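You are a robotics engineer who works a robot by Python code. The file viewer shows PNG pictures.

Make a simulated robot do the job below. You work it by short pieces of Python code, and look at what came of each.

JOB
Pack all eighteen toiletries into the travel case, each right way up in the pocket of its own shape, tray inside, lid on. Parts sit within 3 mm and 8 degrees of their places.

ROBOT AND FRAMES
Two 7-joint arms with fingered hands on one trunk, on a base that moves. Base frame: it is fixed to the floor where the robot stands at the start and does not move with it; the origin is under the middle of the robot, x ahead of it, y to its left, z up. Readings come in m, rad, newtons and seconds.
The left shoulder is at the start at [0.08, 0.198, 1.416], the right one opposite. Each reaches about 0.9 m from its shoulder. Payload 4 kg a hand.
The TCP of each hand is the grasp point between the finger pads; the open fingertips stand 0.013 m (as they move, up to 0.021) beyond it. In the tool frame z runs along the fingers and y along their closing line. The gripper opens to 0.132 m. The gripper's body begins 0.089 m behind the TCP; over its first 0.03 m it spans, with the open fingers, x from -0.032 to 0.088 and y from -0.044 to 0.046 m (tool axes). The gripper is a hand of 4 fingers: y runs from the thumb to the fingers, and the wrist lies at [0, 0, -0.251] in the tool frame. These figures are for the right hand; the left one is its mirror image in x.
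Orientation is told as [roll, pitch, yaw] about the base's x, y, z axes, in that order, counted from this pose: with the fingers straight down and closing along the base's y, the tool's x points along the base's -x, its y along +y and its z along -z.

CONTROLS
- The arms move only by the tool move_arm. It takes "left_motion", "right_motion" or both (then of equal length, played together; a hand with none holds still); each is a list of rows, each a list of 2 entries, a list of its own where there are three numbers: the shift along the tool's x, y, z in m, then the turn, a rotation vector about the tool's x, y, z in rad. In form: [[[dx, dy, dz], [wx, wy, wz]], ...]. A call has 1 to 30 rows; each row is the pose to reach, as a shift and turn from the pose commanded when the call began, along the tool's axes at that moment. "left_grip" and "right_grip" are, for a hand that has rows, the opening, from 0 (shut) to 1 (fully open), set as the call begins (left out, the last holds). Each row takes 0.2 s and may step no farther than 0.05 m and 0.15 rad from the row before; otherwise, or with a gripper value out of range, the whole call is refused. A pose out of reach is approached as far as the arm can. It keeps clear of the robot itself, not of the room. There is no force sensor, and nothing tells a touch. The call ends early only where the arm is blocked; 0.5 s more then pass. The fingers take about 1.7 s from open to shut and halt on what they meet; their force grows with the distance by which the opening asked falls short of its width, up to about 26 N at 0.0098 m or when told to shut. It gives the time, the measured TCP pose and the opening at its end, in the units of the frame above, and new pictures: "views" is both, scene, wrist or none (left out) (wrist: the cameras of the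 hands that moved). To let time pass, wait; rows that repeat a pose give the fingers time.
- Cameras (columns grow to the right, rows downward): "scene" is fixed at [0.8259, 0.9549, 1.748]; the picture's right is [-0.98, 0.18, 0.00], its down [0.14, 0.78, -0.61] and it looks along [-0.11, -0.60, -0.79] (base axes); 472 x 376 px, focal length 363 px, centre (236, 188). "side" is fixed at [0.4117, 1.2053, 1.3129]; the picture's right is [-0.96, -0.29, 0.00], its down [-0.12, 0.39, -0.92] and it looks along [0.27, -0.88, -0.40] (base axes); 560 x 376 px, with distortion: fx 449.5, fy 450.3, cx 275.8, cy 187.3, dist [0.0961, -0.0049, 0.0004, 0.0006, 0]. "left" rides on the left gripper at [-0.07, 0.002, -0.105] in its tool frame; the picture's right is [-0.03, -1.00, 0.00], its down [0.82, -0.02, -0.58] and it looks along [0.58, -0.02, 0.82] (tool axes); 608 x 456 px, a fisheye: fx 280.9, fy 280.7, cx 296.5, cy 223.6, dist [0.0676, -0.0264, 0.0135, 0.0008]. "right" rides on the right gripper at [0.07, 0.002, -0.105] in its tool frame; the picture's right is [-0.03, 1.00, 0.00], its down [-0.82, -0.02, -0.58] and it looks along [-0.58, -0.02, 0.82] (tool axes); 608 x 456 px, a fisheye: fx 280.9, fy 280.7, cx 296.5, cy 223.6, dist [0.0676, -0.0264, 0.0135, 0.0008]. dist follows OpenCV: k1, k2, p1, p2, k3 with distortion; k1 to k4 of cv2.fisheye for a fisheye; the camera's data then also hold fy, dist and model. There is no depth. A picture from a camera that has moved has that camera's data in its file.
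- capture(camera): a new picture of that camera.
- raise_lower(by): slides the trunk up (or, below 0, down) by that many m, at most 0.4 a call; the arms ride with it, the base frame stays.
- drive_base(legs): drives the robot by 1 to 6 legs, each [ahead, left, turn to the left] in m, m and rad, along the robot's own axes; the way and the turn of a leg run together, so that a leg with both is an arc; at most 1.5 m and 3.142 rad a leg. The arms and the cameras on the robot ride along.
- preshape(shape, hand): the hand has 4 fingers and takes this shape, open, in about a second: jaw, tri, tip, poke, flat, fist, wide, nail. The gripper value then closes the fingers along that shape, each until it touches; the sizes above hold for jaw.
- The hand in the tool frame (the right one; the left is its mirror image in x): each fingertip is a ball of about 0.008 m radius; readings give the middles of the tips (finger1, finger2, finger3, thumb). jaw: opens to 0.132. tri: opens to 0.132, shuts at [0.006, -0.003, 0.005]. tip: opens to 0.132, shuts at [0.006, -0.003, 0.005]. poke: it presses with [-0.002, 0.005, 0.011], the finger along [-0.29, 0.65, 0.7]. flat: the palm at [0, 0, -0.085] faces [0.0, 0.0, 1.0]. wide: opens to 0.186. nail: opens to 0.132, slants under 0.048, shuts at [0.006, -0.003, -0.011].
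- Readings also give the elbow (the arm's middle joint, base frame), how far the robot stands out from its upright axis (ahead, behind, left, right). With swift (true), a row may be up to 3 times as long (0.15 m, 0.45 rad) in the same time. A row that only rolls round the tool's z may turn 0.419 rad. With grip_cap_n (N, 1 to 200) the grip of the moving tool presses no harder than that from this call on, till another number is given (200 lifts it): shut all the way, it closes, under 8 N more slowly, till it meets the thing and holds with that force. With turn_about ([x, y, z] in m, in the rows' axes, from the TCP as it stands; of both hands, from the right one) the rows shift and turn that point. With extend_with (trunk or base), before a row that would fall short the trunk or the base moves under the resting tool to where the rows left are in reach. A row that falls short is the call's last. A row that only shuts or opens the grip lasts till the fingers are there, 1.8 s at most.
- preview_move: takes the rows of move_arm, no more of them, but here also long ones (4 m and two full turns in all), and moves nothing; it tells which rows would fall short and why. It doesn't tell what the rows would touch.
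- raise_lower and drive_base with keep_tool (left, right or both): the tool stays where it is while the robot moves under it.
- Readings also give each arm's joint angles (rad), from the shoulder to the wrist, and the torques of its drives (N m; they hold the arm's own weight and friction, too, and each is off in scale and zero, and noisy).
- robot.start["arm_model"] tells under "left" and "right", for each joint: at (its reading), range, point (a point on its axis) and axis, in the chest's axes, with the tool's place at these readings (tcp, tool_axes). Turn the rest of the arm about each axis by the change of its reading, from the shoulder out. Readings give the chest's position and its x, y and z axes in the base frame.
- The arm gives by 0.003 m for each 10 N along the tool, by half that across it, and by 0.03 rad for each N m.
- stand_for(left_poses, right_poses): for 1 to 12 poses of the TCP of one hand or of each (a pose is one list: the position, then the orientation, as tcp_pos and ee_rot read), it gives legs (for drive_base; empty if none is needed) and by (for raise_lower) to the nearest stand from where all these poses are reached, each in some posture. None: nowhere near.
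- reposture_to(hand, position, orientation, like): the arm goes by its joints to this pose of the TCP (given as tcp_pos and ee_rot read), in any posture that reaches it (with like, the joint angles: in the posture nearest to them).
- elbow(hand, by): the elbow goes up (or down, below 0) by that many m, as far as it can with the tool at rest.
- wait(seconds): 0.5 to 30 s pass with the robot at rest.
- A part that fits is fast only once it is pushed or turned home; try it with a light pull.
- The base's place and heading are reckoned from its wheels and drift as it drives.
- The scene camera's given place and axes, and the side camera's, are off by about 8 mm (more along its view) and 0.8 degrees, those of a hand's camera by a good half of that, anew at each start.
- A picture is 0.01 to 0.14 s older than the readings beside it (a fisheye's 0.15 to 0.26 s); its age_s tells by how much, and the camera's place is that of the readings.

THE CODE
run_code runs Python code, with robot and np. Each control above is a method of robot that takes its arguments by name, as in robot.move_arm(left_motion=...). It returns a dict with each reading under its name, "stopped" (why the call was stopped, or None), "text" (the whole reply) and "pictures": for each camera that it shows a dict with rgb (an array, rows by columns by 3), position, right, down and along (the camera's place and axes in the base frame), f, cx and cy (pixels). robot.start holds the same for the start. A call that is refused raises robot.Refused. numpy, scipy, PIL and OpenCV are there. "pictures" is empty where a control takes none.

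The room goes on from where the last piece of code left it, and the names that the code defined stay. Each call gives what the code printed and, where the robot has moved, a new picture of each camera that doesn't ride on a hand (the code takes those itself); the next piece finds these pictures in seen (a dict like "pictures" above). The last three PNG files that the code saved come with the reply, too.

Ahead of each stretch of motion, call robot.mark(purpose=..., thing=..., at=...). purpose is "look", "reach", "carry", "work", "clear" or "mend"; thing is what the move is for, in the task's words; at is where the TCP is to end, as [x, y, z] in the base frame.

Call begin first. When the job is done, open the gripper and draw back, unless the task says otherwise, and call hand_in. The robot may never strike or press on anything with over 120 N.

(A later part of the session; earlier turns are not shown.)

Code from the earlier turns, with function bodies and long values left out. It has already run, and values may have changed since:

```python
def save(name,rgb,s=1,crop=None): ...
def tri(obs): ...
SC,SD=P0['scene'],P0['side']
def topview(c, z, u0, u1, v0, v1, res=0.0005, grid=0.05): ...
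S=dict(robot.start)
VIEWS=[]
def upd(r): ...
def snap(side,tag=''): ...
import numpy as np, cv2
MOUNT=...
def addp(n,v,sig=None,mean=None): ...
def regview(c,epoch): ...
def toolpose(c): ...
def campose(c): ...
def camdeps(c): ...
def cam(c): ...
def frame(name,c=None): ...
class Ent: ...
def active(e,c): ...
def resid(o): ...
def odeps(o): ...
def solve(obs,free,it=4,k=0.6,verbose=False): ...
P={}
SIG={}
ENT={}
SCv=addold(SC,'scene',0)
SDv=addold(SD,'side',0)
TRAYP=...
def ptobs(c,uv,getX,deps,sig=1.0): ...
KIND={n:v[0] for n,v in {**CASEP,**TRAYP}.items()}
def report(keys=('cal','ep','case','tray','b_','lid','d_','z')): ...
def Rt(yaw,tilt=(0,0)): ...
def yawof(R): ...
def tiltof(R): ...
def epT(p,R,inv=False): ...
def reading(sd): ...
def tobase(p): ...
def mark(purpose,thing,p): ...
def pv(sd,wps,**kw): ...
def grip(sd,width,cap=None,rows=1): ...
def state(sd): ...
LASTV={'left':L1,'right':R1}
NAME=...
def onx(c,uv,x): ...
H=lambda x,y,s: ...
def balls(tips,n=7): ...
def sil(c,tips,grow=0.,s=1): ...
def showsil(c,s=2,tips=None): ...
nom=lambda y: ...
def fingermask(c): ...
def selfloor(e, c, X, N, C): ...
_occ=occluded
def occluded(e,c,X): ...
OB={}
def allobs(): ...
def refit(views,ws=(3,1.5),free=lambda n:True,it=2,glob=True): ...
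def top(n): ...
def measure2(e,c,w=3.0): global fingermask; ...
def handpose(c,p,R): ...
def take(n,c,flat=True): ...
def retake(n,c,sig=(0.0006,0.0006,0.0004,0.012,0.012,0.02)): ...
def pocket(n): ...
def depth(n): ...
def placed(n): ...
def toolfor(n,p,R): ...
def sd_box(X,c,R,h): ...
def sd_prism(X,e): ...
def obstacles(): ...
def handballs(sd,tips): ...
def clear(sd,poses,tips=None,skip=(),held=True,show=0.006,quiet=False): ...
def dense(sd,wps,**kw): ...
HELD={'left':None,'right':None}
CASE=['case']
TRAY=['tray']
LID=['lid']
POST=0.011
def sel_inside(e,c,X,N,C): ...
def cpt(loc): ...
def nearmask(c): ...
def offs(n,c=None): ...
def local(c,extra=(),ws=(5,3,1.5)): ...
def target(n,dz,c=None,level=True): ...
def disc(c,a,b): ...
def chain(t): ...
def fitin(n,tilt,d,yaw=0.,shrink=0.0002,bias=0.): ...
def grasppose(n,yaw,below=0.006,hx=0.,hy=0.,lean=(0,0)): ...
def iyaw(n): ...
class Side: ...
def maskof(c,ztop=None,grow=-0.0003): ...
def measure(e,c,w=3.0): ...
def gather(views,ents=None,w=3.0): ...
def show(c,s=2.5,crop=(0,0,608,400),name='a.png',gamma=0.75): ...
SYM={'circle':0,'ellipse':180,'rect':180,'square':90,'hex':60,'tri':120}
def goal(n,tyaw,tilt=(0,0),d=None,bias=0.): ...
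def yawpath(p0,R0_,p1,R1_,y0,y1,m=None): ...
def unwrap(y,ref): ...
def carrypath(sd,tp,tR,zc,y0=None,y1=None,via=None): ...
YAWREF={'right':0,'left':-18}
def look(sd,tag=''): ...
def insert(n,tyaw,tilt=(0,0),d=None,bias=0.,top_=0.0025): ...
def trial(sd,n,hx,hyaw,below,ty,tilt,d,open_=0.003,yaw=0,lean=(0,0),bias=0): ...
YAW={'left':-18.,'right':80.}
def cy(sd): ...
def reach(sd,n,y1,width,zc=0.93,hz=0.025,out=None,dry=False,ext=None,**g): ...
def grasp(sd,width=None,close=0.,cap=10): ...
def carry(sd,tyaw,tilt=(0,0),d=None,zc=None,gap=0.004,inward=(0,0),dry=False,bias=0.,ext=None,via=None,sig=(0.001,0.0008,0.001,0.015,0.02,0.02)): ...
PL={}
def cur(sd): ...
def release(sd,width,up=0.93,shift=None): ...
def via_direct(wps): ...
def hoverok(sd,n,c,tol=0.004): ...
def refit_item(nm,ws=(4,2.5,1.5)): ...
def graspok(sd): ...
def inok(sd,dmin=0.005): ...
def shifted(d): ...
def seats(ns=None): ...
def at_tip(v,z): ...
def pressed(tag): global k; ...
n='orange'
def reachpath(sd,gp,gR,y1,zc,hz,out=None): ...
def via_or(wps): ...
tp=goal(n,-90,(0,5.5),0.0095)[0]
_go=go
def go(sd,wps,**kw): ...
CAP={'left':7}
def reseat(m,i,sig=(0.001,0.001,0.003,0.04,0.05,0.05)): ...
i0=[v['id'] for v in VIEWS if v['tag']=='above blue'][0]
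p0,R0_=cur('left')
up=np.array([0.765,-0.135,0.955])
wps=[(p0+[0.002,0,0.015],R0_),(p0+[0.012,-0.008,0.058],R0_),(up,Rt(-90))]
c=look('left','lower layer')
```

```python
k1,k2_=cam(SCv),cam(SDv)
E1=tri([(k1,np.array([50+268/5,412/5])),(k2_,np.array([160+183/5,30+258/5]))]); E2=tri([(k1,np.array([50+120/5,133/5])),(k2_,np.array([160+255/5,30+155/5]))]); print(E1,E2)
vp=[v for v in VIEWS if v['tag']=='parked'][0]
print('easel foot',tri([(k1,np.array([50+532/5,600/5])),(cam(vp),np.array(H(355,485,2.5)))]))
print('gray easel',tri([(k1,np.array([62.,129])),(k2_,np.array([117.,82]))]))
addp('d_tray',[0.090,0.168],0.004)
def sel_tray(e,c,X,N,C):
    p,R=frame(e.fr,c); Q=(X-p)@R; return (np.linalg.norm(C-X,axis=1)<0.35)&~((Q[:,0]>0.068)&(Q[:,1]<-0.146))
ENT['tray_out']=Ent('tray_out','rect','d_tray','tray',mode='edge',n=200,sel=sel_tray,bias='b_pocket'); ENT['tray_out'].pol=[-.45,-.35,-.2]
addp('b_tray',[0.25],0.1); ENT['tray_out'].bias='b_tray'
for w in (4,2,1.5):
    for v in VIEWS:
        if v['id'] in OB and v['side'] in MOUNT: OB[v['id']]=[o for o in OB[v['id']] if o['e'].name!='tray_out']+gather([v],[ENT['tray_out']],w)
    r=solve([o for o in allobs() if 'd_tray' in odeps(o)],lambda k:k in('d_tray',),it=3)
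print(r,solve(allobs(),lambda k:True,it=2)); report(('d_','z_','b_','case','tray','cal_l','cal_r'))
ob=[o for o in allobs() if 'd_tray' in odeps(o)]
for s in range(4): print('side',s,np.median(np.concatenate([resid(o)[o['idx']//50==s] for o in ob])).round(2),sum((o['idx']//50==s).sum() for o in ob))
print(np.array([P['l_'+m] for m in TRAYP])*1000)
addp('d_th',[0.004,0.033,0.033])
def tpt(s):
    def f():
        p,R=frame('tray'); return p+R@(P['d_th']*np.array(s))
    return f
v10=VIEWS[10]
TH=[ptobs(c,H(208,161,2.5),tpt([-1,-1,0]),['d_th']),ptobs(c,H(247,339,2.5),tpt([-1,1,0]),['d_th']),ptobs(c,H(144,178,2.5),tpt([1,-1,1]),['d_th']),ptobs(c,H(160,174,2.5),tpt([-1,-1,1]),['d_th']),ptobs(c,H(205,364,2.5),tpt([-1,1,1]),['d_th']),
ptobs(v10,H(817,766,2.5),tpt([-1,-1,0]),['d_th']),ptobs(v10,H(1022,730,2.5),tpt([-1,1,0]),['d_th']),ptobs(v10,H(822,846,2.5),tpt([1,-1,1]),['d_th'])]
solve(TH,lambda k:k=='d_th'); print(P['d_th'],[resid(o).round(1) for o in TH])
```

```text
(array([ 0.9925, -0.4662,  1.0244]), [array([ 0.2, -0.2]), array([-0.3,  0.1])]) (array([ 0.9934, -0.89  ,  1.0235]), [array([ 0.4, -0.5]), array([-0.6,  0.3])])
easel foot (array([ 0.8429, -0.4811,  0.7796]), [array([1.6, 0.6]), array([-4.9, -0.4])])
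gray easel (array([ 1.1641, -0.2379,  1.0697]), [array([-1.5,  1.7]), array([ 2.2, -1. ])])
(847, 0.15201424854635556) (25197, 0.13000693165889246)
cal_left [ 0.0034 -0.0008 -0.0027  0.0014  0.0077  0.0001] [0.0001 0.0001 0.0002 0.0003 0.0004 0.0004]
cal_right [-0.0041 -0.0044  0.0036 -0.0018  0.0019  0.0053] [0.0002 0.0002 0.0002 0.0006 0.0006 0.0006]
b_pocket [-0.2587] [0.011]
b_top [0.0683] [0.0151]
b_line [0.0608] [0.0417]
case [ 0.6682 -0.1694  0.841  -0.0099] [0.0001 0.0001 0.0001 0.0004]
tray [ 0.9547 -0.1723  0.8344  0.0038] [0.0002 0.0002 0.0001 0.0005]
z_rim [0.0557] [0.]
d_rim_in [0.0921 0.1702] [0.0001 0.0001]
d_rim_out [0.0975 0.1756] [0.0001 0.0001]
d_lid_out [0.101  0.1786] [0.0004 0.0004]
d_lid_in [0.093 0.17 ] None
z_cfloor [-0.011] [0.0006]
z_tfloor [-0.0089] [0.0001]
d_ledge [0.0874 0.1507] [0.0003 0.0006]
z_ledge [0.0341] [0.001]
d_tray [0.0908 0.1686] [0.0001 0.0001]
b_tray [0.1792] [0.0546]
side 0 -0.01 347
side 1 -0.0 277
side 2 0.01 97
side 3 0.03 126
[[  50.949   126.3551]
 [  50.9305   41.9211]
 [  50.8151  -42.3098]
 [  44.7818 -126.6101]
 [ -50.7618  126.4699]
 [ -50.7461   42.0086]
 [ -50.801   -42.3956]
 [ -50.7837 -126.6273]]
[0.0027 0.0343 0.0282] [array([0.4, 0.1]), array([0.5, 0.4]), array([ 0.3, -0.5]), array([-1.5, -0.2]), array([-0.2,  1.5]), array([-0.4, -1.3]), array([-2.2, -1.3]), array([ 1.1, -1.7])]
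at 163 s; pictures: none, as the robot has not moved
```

```python
import inspect, time
np.set_printoptions(precision=4,suppress=True,linewidth=200)
for k,e in ENT.items():
    print(k,{a:(b if not callable(b) else getattr(b,'__name__','fn')) for a,b in vars(e).items() if a!='name'})
print()
for k in P:
    if not (k[0]=='v' and k[1:].isdigit()): print(k,P[k],None if k not in SIG else (SIG[k]*1000).round(2))
```

```text
_side [-0.0043  0.0011 -0.0003  0.0066  0.0055  0.0004] [0.57 0.56 0.64 0.41 0.5  0.54]
ep1 [ 0.  0.  0.  0. -0.  0.] [0. 0. 0. 0. 0. 0.]
ep0 [-0.0025 -0.0001 -0.     -0.0001  0.0001  0.0024] [0.69 0.84 0.41 0.87 0.86 1.67]
b_pocket [-0.2587] [10.95]
b_top [0.0683] [15.06]
b_line [0.0608] [41.73]
case [ 0.6682 -0.1694  0.841  -0.0099] [0.14 0.14 0.09 0.42]
tray [ 0.9547 -0.1723  0.8344  0.0038] [0.18 0.17 0.09 0.5 ]
dp_blue [0.0369 0.0209] [0.03 0.03]
l_blue [0.0436 0.1337] [0.04 0.07]
dp_ground [0.0178] [0.04]
l_ground [0.0436 0.0667] [0.06 0.08]
dp_phex [0.0241] [0.03]
l_phex [ 0.0436 -0.0002] [0.04 0.04]
dp_gray [0.0308 0.0159] [0.04 0.03]
l_gray [ 0.0435 -0.0672] [0.04 0.05]
dp_white [0.0268] [0.02]
l_white [ 0.0435 -0.134 ] [0.05 0.07]
dp_orange [0.0189] [0.02]
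l_orange [-0.0437  0.1338] [0.04 0.07]
dp_soap [0.0358 0.0229] [0.04 0.02]
l_soap [-0.0437  0.0668] [0.04 0.05]
dp_red [0.0299 0.017 ] [0.03 0.02]
l_red [-0.0437 -0.0001] [0.04 0.04]
dp_brown [0.0224] [0.03]
l_brown [-0.0438 -0.0671] [0.05 0.06]
dp_teal [0.0235 0.0104] [0.1 0.1]
l_teal [-0.0436 -0.1341] [0.11 0.12]
dp_yhex [0.0184] [0.03]
l_yhex [0.0509 0.1264] [0.07 0.08]
dp_powder [0.0297] [0.04]
l_powder [0.0509 0.0419] [0.07 0.07]
dp_gell [0.0275 0.0123] [0.08 0.08]
l_gell [ 0.0508 -0.0423] [0.09 0.08]
dp_pink [0.0337 0.0138] [0.06 0.08]
l_pink [ 0.0448 -0.1266] [0.11 0.09]
dp_black [0.0238] [0.02]
l_black [-0.0508  0.1265] [0.07 0.07]
dp_tri [0.0265] [0.07]
l_tri [-0.0507  0.042 ] [0.08 0.06]
dp_lip [0.0137] [0.03]
l_lip [-0.0508 -0.0424] [0.07 0.06]
dp_purpn [0.0296 0.0093] [0.04 0.05]
l_purpn [-0.0508 -0.1266] [0.09 0.07]
z_rim [0.0557] [0.05]
d_rim_in [0.0921 0.1702] [0.06 0.09]
d_rim_out [0.0975 0.1756] [0.06 0.09]
i_blue [0.9838 0.3505 0.822  0.1046] [0.23 0.22 0.01 1.5 ]
_Hblue [0.0291] [0.1]
di_blue [0.0355 0.0196] [0.05 0.03]
i_ground [ 0.8161 -0.0699  0.822  -0.0073] [ 0.17  0.15  0.01 41.79]
_Hground [0.0317] [0.22]
di_ground [0.0165] [0.03]
i_phex [ 1.0077  0.0861  0.822  -0.0902] [0.19 0.19 0.01 7.81]
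_Hphex [0.0374] [0.15]
di_phex [0.0223] [0.03]
i_gray [0.959  0.4378 0.822  0.3385] [0.26 0.25 0.01 3.8 ]
_Hgray [0.0261] [0.16]
di_gray [0.0291 0.0142] [0.05 0.03]
i_white [ 0.847   0.3908  0.822  -0.0095] [ 0.21  0.22  0.01 38.62]
_Hwhite [0.0391] [0.13]
di_white [0.0258] [0.04]
i_orange [0.7159 0.4538 0.822  0.2104] [0.25 0.26 0.01 3.15]
_Horange [0.0431] [0.12]
di_orange [0.0177] [0.04]
i_soap [0.9658 0.1772 0.822  0.6254] [0.18 0.18 0.01 2.17]
_Hsoap [0.0262] [0.1]
di_soap [0.0344 0.0214] [0.04 0.03]
i_red [0.9048 0.2736 0.822  1.8421] [0.19 0.19 0.01 2.13]
_Hred [0.027] [0.1]
di_red [0.0285 0.0156] [0.03 0.03]
i_brown [ 0.8275  0.2423  0.822  -0.126 ] [ 0.18  0.19  0.01 25.12]
_Hbrown [0.0269] [0.14]
di_brown [0.0211] [0.03]
i_teal [ 0.8098 -0.1953  0.822   1.372 ] [0.16 0.16 0.01 3.04]
_Hteal [0.037] [0.11]
di_teal [0.0226 0.009 ] [0.03 0.02]
i_yhex [0.8234 0.0213 0.822  0.2136] [0.15 0.16 0.01 9.76]
_Hyhex [0.023] [0.12]
di_yhex [0.0172] [0.06]
i_powder [0.843  0.1054 0.822  0.0683] [ 0.16  0.17  0.01 71.09]
_Hpowder [0.0208] [0.11]
di_powder [0.0285] [0.09]
i_gell [0.9354 0.0754 0.822  1.4422] [0.16 0.17 0.01 1.81]
_Hgell [0.0209] [0.1]
di_gell [0.0266 0.0112] [0.05 0.03]
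i_pink [1.0132 0.2673 0.822  0.4142] [0.21 0.21 0.01 2.05]
_Hpink [0.0211] [0.1]
di_pink [0.0328 0.0128] [0.05 0.04]
i_black [ 1.0227 -0.3954  0.822  -0.0309] [ 0.46  0.48  0.01 18.91]
_Hblack [0.0211] [0.22]
di_black [0.0224] [0.19]
i_tri [ 0.8227 -0.3598  0.822   0.9105] [0.2  0.19 0.01 3.16]
_Htri [0.0209] [0.11]
di_tri [0.0238] [0.06]
i_lip [ 0.5697 -0.3988  0.822  -0.0008] [ 0.22  0.23  0.01 94.84]
_Hlip [0.0247] [0.14]
di_lip [0.0126] [0.07]
i_purpn [ 0.8213  0.4704  0.822  -0.2668] [0.24 0.26 0.01 4.02]
_Hpurpn [0.0232] [0.12]
di_purpn [0.0283 0.0083] [0.07 0.06]
ztab [0.8236] [0.77]
lid [ 0.6708  0.2325  0.859  -0.0002] [0.41 0.42 0.58 1.76]
d_lid_out [0.101  0.1786] [0.38 0.37]
d_lid_in [0.093 0.17 ] None
z_cfloor [-0.011] [0.6]
z_tfloor [-0.0089] [0.07]
h_ground7 [ 0.0009  0.0005  0.029  -0.0015  0.0019 -0.0036] [0.28 0.27 0.32 5.32 3.83 0.1 ]
d_ledge [0.0874 0.1507] [0.27 0.58]
z_ledge [0.0341] [0.96]
h_ground8 [ 0.0009 -0.0003  0.0275 -0.0043 -0.0009 -0.0036] [0.3  0.29 0.37 6.25 4.12 0.14]
h_ground9 [ 0.0011 -0.0004  0.0274 -0.0081  0.0034 -0.0036] [0.38 0.31 0.39 7.12 5.76 0.17]
s_ground10 [ 0.713  -0.1031  0.8293 -0.0115  0.0113  0.0001] [0.18 0.18 0.21 0.1  3.2  3.26]
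h_teal11 [0.0184 0.0006 0.0314 0.0116 0.0176 1.5616] [0.25 0.27 0.26 4.85 3.21 3.83]
capx [-0.0001] [0.03]
h_teal12 [0.0187 0.0007 0.032  0.0077 0.0175 1.5777] [0.25 0.29 0.27 5.76 3.52 4.17]
h_teal13 [0.0182 0.0008 0.0321 0.013  0.0083 1.5795] [0.35 0.31 0.27 6.8  7.26 4.33]
s_teal14 [ 0.6224 -0.3034  0.8299 -0.0023 -0.0186  0.0063] [0.19 0.25 0.1  3.32 4.51 2.57]
h_brown16 [ 0.0003  0.0007  0.0273 -0.0037  0.0033  1.6176] [0.22 0.2  0.24 5.78 3.81 0.1 ]
h_brown17 [ 0.0005  0.0005  0.0268  0.0013 -0.0061  1.6176] [0.23 0.22 0.27 6.77 4.11 0.14]
h_brown18 [ 0.001   0.0004  0.0269 -0.0027  0.0016  1.6176] [0.33 0.25 0.32 8.38 6.2  0.17]
s_brown19 [ 0.6238 -0.2361  0.8297 -0.0107  0.0083  0.0069] [0.18 0.18 0.15 0.1  2.86 3.06]
h_gray20 [ 0.0004  0.      0.0253 -0.0047  0.0111  3.1402] [0.24 0.23 0.27 7.27 4.4  3.07]
h_gray21 [ 0.0011  0.0001  0.0242 -0.0019 -0.004   3.1367] [ 0.27  0.29  0.32 10.41  5.1   3.26]
h_gray22 [ 0.0003  0.0001  0.0239 -0.0021 -0.0177  3.1345] [ 0.39  0.51  0.42 20.04  7.32  5.1 ]
s_gray23 [ 0.7111 -0.2361  0.83   -0.0104  0.0081  0.0044] [0.17 0.19 0.16 2.67 3.89 2.29]
h_white24 [-0.0005  0.      0.0382  0.0007  0.0023  2.319 ] [0.22 0.21 0.23 4.33 3.   0.1 ]
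h_white25 [-0.0001  0.0003  0.0384  0.0001  0.0038  2.319 ] [0.33 0.23 0.29 5.28 4.89 0.14]
h_white26 [-0.0001  0.0004  0.0384  0.0022  0.001   2.319 ] [0.35 0.24 0.3  5.77 5.27 0.17]
s_white28 [ 0.7109 -0.3044  0.8296 -0.0102 -0.0023  0.0014] [0.21 0.28 0.18 0.1  2.43 2.52]
h_phex29 [-0.001  -0.0006  0.0358 -0.0115 -0.0032  3.1659] [0.21 0.21 0.23 4.48 3.09 6.31]
h_phex30 [-0.0023 -0.0018  0.0349 -0.0139  0.003   3.1616] [0.22 0.22 0.26 4.81 3.17 5.88]
h_phex31 [-0.0025 -0.0018  0.035  -0.01   -0.0033  3.1618] [0.4  0.29 0.32 7.23 6.57 6.33]
s_phex32 [ 0.7132 -0.1699  0.8296 -0.0071  0.0013 -0.0101] [0.16 0.16 0.14 3.1  1.99 1.98]
h_red33 [-0.0009  0.0003  0.0262 -0.003  -0.021   0.013 ] [0.2  0.2  0.22 5.5  3.02 3.02]
h_red34 [-0.0003  0.0002  0.0253 -0.004   0.0121  0.0202] [0.2  0.21 0.22 6.05 3.02 3.2 ]
h_red35 [ 0.      0.0002  0.0257 -0.0033  0.0201  0.0212] [0.3  0.28 0.3  9.74 4.98 3.48]
s_red36 [ 0.6253 -0.1692  0.8296 -0.0024  0.0091 -0.0136] [0.19 0.21 0.14 3.33 5.5  4.16]
h_soap37 [ 0.0002  0.0002  0.0253 -0.0043 -0.0022  3.1447] [0.21 0.23 0.21 7.92 3.8  4.35]
h_soap38 [ 0.0011 -0.0003  0.0256 -0.0031 -0.0019  3.1538] [ 0.28  0.36  0.28 15.22  5.44  6.91]
h_soap39 [ 0.0011 -0.0002  0.0253 -0.0057 -0.0207  3.1594] [ 0.31  0.51  0.31 22.34  6.31  9.83]
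s_soap40 [ 0.6247 -0.102   0.8294 -0.0169  0.0172  0.0078] [0.18 0.21 0.13 2.53 6.21 5.41]
h_blue41 [ 0.0002  0.0002  0.0295 -0.0031 -0.0129  3.1147] [0.19 0.2  0.21 5.45 2.7  2.81]
h_blue42 [ 0.0003  0.0004  0.0285  0.0034 -0.007   3.1208] [0.2  0.21 0.22 6.25 2.73 2.88]
h_blue43 [ 0.0005  0.0003  0.0288 -0.0052 -0.0034  3.1196] [0.25 0.24 0.26 7.68 3.88 3.02]
s_blue44 [ 0.7135 -0.0343  0.836  -0.007   0.2752  0.0034] [ 0.36  0.42  0.48  3.37 15.73  7.55]
s_blue48 [ 0.714  -0.0357  0.8299 -0.0043  0.0023 -0.0186] [0.29 0.27 0.31 3.09 6.4  6.47]
h_orange50 [-0.0001 -0.0005  0.0429  0.0056  0.0038  1.5365] [0.23 0.24 0.27 4.88 2.82 4.39]
h_orange51 [-0.0001 -0.0005  0.0415  0.0224 -0.0139  1.4627] [0.23 0.26 0.28 5.45 2.98 4.46]
s_ground46 [ 0.7122 -0.1028  0.8294 -0.0115 -0.0148 -0.0005] [0.25 0.25 0.25 0.1  7.13 6.08]
h_orange52 [-0.0004 -0.0007  0.0411  0.0131 -0.0116  1.4564] [0.4  0.42 0.34 9.72 5.57 4.64]
s_orange53 [ 0.6258 -0.0351  0.83   -0.01    0.      0.    ] None
d_tray [0.0908 0.1686] [0.09 0.09]
b_tray [0.1792] [54.6]
d_th [0.0027 0.0343 0.0282] [0.46 0.32 0.61]
at 163 s; pictures: none, as the robot has not moved
```

```python
for k,e in ENT.items():
    if k.startswith('old'): continue
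    print(k,[ (b if not callable(b) else getattr(b,'__name__','fn')) for a,b in vars(e).items() if a!='name'])
print(list(vars(ENT['p_yhex']).keys()))
print(len(VIEWS),[(v['id'],v['side'],v.get('tag')) for v in VIEWS[-8:]], VIEWS[-1].keys())
print(CASE,TRAY,LID,POST,HELD,YAW,YAWREF,SYM,NAME)
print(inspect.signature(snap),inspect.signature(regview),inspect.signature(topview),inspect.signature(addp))
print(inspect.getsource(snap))
print([k for k in dir(Ent) if not k.startswith('__')])
a=robot.capture(camera='scene'); b=robot.capture(camera='side')
save('a.png',a['pictures']['scene']['rgb'],3); save('b.png',b['pictures']['side']['rgb'],2.5)
```

```text
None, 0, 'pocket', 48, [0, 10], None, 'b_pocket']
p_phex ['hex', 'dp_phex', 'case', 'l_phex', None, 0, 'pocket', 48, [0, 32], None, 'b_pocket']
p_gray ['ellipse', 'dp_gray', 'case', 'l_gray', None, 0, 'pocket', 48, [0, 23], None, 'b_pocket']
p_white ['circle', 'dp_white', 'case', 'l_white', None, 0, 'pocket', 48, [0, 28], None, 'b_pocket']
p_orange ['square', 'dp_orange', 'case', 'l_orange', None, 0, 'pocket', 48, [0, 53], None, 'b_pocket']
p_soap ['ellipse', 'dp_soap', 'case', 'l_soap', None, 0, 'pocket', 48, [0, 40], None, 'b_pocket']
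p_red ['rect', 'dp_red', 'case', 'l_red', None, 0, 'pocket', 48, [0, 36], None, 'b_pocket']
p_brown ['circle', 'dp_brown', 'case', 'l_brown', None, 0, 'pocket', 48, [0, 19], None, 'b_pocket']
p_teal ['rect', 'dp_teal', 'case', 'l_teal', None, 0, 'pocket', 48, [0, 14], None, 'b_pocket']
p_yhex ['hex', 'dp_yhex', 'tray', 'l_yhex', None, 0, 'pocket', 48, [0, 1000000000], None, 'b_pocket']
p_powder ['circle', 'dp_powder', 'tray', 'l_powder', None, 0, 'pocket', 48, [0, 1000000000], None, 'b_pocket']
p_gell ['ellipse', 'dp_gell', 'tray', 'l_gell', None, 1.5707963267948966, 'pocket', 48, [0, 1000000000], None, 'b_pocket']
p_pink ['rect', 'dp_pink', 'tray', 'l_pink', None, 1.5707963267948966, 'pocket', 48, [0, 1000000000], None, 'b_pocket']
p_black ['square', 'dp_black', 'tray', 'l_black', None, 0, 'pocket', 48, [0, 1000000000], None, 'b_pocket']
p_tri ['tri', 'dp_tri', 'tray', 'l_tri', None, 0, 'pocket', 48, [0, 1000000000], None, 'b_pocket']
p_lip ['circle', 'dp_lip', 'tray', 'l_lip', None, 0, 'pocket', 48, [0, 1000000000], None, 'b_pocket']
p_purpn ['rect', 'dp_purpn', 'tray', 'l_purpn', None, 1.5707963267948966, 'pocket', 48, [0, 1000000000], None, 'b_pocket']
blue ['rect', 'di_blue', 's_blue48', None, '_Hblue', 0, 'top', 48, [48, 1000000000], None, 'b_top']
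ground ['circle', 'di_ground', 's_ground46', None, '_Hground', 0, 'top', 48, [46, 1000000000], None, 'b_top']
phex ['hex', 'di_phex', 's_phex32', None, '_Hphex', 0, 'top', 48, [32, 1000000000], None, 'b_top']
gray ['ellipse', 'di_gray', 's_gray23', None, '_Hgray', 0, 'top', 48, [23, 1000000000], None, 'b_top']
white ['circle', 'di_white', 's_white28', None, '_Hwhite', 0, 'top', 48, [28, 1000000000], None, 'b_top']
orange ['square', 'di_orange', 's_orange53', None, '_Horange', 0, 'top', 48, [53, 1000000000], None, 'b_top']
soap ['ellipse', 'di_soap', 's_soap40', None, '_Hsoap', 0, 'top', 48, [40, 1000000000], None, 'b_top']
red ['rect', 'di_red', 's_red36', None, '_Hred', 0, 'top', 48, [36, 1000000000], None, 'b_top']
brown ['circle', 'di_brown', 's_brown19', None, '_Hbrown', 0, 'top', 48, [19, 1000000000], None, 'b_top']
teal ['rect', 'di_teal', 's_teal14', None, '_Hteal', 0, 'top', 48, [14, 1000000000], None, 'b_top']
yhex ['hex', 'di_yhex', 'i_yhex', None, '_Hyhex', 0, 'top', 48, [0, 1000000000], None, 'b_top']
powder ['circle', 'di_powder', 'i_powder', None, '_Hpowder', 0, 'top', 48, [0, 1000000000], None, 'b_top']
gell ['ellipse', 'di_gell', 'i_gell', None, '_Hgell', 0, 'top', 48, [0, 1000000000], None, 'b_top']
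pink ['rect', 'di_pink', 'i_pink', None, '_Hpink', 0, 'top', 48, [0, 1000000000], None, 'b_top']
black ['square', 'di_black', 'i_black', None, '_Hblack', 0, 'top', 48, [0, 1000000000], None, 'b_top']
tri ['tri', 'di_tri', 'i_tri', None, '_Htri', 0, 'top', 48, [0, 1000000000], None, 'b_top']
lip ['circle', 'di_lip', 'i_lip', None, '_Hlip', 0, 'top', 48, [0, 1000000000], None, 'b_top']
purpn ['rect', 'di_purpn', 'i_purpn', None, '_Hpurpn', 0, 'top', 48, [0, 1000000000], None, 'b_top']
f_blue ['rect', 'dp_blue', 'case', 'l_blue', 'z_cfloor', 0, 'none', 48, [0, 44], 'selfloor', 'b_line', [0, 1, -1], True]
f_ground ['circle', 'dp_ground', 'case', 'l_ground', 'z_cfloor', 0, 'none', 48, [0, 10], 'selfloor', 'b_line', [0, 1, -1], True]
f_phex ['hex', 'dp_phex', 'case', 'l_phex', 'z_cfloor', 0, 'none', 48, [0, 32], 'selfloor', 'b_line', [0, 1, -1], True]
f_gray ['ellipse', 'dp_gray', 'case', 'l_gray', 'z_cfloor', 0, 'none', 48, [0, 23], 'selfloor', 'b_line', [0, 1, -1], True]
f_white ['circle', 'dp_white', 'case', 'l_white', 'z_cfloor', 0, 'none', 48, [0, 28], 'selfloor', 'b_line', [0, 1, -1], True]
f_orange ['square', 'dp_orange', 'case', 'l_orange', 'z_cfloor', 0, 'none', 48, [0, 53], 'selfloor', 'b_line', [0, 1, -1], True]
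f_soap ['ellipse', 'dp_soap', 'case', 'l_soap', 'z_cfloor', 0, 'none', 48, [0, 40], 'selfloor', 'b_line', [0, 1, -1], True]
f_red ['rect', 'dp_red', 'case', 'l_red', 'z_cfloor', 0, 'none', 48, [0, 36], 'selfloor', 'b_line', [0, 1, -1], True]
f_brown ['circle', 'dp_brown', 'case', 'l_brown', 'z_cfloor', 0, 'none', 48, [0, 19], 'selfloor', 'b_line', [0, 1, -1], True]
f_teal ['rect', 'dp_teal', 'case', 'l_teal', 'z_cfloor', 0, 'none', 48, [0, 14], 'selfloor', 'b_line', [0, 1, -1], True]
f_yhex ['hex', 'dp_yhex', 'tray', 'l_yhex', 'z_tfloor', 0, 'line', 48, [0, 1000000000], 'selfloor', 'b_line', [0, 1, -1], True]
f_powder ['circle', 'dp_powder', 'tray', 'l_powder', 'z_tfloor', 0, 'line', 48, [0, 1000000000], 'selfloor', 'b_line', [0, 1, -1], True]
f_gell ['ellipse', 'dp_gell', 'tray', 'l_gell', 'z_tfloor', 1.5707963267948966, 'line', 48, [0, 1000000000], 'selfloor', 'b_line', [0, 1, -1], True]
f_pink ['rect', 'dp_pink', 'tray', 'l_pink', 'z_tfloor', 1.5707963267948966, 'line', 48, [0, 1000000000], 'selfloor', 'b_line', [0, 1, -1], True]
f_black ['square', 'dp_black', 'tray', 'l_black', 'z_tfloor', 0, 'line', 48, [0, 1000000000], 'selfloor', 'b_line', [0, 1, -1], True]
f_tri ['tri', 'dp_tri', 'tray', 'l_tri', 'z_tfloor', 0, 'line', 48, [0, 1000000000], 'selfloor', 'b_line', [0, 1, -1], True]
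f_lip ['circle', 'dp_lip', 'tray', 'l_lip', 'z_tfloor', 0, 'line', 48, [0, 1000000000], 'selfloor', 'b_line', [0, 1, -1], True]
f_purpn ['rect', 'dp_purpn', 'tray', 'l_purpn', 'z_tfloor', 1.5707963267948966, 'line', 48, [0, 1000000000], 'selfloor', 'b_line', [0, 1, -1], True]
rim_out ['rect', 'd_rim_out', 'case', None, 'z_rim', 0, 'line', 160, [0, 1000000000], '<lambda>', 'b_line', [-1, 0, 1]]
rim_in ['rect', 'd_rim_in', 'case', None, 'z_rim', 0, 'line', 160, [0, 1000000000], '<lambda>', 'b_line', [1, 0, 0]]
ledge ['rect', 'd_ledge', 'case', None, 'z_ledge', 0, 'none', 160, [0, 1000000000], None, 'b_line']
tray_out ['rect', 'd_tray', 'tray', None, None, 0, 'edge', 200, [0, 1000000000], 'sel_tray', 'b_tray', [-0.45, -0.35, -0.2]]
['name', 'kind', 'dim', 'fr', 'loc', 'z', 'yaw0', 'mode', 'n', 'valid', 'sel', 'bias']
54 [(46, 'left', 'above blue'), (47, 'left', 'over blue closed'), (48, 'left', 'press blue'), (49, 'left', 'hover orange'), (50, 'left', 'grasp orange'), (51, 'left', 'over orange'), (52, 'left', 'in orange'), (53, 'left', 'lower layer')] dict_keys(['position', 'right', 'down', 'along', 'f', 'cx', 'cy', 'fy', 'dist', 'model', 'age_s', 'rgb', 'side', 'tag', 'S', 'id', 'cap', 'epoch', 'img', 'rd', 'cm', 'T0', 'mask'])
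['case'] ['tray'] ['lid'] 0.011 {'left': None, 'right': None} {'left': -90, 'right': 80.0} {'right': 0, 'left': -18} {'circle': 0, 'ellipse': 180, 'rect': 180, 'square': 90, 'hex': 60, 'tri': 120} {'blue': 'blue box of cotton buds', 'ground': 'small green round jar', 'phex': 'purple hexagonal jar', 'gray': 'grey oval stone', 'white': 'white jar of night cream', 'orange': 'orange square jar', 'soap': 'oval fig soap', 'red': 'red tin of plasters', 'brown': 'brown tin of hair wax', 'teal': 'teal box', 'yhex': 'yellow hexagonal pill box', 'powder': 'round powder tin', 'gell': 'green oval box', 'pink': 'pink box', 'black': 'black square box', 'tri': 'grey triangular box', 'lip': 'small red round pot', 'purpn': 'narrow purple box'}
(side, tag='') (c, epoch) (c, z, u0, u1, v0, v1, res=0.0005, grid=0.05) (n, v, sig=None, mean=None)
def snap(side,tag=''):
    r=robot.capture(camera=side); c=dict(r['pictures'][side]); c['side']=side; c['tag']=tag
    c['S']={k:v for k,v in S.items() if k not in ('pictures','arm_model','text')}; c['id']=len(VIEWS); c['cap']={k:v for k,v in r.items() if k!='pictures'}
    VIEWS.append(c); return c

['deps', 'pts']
at 163 s; pictures: a.png, b.png
```

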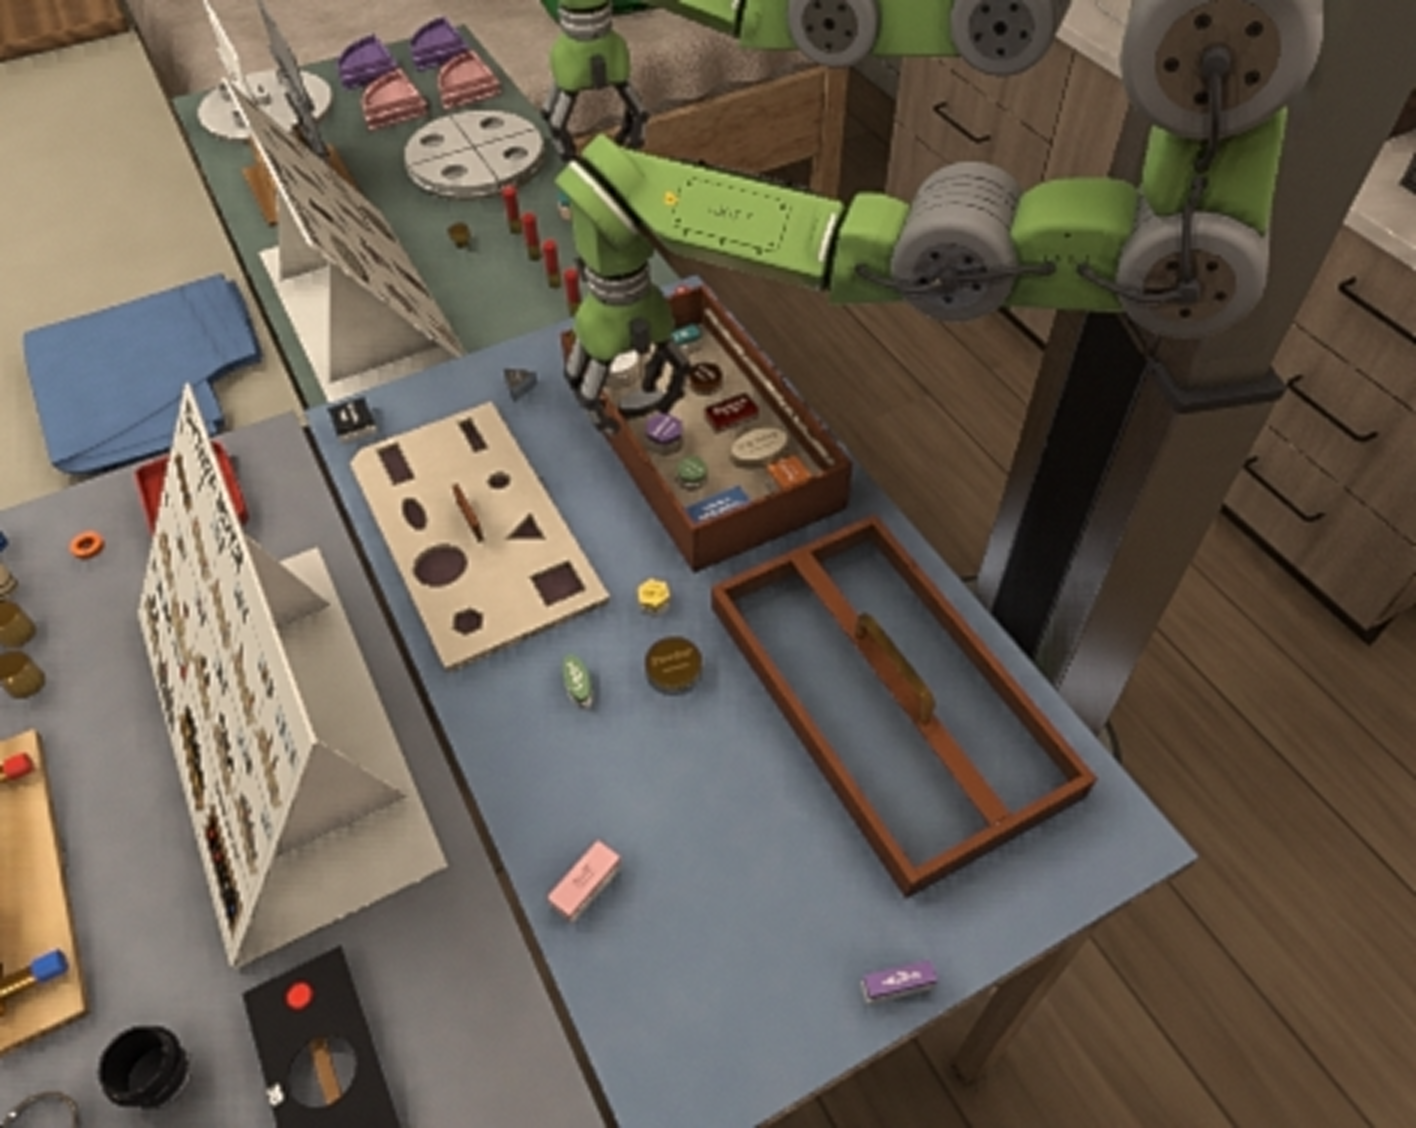

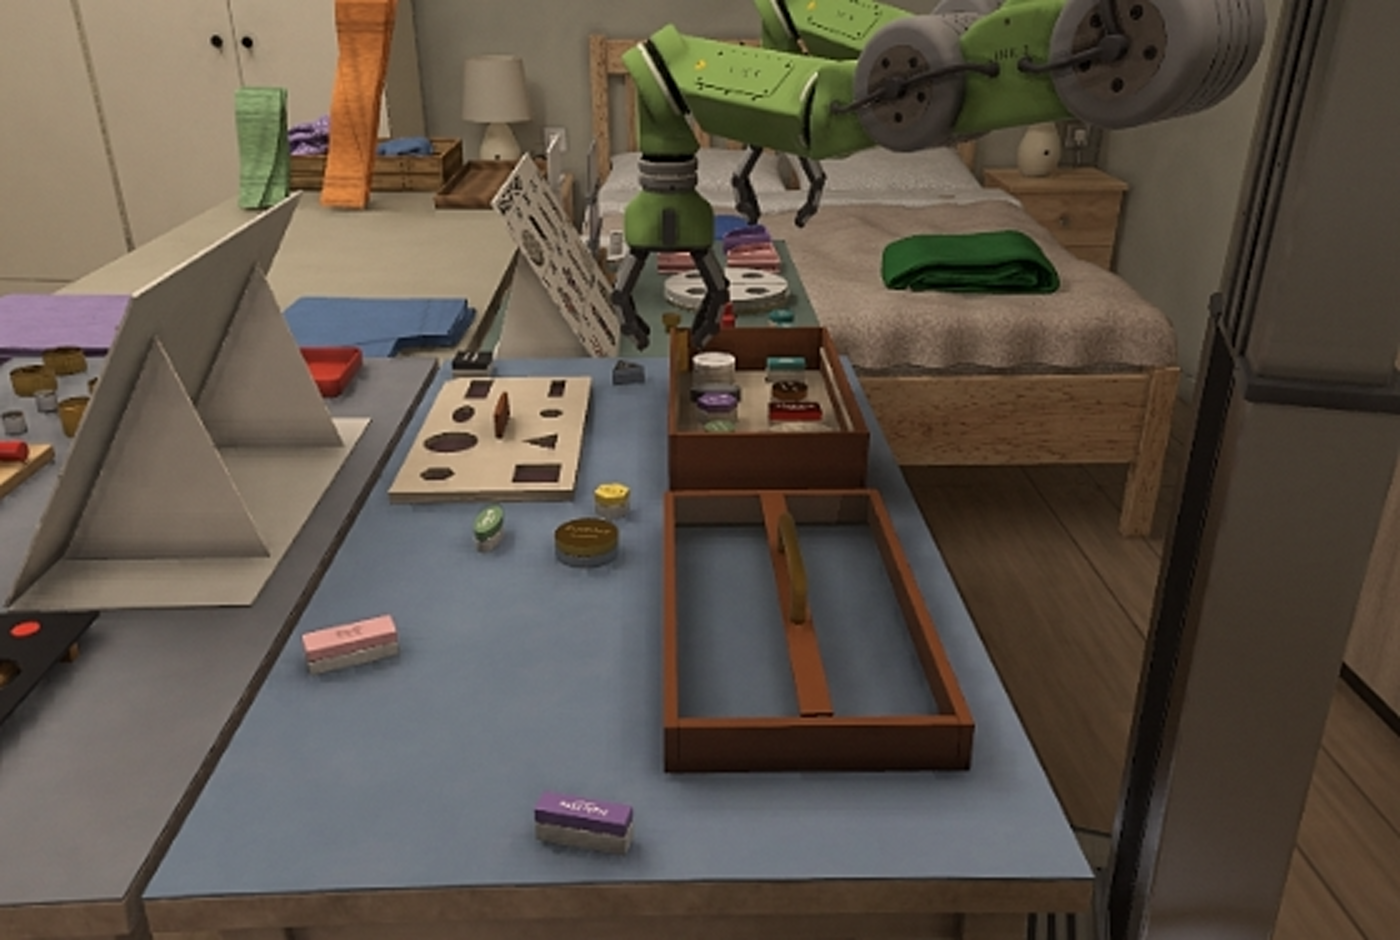

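```python
import dis,sys
print(sys.version)
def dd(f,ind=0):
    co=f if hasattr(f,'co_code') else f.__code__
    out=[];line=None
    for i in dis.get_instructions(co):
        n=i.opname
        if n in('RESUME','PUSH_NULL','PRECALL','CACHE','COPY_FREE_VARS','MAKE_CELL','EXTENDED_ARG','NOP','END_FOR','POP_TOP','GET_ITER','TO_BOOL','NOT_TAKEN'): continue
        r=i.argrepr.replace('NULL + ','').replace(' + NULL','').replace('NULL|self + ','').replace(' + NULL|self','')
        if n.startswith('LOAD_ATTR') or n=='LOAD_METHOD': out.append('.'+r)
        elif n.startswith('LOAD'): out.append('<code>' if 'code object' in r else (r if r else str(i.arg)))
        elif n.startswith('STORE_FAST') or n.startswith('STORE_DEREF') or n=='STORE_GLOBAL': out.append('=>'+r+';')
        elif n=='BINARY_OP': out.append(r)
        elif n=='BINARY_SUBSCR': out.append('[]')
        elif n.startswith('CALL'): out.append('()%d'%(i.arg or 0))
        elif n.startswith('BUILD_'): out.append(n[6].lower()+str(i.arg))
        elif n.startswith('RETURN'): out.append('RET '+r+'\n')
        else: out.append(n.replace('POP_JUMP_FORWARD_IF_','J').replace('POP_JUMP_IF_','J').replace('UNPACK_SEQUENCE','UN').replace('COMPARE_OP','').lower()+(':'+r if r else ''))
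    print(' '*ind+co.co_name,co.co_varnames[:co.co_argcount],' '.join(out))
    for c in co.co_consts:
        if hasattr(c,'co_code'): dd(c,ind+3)
for f in [frame,toolpose,regview,campose,camdeps,epT,reading,tobase,addp,Ent.pts,Ent.deps,active,_occ,obstacles,clear,handballs,take,retake,placed,toolfor,handpose]: dd(f)
```

```text
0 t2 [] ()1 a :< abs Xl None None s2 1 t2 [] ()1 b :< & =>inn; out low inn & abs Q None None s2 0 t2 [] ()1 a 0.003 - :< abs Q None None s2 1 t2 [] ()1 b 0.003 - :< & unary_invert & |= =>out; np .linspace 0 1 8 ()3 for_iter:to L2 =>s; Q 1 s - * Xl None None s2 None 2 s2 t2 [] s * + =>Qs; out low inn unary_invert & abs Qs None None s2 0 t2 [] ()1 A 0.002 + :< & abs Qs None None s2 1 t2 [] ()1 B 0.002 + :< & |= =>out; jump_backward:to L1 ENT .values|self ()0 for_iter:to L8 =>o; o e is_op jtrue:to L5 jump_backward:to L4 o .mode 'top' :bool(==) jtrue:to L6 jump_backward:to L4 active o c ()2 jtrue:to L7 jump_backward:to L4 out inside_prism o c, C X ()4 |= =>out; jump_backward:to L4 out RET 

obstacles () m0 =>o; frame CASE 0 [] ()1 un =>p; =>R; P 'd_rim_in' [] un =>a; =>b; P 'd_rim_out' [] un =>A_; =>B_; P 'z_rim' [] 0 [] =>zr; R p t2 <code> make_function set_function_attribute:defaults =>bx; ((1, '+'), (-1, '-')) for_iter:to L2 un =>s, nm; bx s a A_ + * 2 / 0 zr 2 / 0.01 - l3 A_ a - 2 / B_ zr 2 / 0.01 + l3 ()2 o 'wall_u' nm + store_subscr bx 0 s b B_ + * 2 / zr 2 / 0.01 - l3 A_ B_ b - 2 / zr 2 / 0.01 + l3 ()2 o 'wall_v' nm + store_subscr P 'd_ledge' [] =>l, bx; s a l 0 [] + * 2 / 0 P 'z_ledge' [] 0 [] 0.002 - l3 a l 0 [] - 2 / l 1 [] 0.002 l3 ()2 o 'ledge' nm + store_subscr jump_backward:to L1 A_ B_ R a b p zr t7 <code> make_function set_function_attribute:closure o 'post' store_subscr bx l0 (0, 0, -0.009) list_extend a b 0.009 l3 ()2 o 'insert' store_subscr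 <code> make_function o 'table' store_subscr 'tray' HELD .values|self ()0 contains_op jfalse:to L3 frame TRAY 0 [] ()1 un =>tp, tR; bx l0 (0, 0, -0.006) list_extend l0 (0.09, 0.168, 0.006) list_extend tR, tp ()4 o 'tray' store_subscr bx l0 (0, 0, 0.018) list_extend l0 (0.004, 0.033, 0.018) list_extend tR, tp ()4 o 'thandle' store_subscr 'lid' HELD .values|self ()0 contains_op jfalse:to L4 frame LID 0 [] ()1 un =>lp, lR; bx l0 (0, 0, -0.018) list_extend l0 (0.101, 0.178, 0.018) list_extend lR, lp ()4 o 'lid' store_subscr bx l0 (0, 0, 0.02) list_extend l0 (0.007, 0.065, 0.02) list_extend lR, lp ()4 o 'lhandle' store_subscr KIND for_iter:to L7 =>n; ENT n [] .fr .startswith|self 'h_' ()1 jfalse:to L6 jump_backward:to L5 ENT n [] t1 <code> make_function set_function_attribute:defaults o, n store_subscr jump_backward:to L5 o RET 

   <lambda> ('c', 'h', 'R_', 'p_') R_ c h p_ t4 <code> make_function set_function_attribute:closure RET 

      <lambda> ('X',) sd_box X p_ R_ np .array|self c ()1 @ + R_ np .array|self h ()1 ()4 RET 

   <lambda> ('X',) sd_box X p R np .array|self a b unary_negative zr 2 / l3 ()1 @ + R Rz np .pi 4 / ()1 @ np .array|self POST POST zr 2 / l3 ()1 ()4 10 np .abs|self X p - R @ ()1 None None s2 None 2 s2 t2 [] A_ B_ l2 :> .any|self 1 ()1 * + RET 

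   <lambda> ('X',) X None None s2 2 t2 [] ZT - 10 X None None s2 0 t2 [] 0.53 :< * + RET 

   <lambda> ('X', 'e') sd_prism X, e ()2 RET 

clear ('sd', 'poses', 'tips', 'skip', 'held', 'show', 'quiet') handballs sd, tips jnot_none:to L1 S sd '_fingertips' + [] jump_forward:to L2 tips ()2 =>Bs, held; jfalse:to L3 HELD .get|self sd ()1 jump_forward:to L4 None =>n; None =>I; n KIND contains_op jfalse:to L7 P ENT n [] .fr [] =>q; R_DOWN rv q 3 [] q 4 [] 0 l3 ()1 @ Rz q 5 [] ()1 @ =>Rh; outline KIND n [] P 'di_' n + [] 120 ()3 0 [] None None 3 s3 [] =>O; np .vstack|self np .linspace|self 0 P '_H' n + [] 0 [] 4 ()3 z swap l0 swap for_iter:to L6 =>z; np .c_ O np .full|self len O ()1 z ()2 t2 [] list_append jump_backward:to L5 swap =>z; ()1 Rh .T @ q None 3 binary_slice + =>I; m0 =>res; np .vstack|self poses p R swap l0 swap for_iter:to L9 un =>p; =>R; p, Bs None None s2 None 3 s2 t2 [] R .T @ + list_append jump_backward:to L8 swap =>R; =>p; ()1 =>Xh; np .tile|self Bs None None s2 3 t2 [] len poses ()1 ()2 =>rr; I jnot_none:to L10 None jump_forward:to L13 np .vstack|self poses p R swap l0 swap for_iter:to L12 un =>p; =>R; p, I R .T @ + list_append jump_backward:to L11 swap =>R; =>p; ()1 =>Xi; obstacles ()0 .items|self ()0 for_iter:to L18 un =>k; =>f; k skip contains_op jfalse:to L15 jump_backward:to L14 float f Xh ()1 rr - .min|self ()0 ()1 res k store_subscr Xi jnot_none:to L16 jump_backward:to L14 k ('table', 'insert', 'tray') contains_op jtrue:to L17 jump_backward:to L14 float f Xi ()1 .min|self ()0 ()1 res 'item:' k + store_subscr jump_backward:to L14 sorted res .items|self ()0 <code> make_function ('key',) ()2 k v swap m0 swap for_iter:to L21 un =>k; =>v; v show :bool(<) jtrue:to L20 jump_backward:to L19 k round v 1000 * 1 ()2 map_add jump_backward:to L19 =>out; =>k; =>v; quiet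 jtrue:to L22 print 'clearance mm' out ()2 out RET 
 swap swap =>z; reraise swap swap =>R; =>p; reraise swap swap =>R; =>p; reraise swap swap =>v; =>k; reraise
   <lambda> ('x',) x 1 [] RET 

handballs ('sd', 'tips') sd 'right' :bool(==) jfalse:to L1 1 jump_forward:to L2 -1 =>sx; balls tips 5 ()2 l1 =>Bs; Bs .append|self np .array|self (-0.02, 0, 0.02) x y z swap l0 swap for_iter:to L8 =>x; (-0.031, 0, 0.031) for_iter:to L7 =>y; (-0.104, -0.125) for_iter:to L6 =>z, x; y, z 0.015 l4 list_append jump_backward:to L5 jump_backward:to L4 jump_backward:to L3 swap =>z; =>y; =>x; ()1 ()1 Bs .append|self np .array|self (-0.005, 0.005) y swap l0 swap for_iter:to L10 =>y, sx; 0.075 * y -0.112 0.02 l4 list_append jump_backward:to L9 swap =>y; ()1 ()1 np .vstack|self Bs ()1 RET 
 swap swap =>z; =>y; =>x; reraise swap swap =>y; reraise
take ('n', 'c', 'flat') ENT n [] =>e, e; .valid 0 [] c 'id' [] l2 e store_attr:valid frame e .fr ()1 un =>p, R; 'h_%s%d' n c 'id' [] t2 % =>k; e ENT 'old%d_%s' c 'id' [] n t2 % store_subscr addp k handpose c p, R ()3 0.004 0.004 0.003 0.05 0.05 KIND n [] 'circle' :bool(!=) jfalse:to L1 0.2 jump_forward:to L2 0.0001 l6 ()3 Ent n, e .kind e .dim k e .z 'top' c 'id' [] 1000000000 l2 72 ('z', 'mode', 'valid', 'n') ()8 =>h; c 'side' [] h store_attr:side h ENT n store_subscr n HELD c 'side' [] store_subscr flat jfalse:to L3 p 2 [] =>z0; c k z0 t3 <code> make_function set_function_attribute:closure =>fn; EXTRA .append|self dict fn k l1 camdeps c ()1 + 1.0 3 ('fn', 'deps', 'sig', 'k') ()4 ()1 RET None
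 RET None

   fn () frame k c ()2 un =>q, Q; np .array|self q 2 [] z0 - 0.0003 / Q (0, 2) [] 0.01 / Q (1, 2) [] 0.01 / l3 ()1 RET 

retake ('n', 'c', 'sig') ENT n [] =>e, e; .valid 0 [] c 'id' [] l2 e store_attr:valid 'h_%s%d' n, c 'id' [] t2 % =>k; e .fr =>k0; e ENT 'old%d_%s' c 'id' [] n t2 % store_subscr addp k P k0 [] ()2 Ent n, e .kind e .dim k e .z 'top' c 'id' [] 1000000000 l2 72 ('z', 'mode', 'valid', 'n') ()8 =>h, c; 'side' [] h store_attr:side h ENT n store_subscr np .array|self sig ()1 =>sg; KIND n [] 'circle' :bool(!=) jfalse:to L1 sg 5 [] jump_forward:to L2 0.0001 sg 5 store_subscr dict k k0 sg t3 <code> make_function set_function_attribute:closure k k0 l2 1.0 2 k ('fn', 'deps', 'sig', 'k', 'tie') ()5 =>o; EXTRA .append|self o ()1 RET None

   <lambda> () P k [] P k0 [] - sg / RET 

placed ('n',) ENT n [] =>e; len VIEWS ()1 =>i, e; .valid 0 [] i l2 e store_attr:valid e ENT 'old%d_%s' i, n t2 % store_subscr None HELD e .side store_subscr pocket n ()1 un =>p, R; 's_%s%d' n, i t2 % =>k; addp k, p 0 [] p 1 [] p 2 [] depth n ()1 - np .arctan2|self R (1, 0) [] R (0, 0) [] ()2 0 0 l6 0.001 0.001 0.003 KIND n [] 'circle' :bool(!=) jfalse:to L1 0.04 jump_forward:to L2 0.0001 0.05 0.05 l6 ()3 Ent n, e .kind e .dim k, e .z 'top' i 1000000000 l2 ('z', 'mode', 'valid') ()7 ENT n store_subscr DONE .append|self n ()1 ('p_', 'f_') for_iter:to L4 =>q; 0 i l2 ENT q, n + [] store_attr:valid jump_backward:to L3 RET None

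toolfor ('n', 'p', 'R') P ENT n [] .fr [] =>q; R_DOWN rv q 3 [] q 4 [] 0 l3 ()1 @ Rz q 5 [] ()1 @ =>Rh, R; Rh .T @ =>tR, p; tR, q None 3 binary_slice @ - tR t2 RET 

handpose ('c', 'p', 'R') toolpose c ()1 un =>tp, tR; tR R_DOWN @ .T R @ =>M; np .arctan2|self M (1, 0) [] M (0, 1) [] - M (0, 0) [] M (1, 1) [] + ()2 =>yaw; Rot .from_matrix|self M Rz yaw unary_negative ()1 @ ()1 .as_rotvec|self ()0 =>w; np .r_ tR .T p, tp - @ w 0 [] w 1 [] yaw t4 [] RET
at 163 s; pictures: none, as the robot has not moved
```

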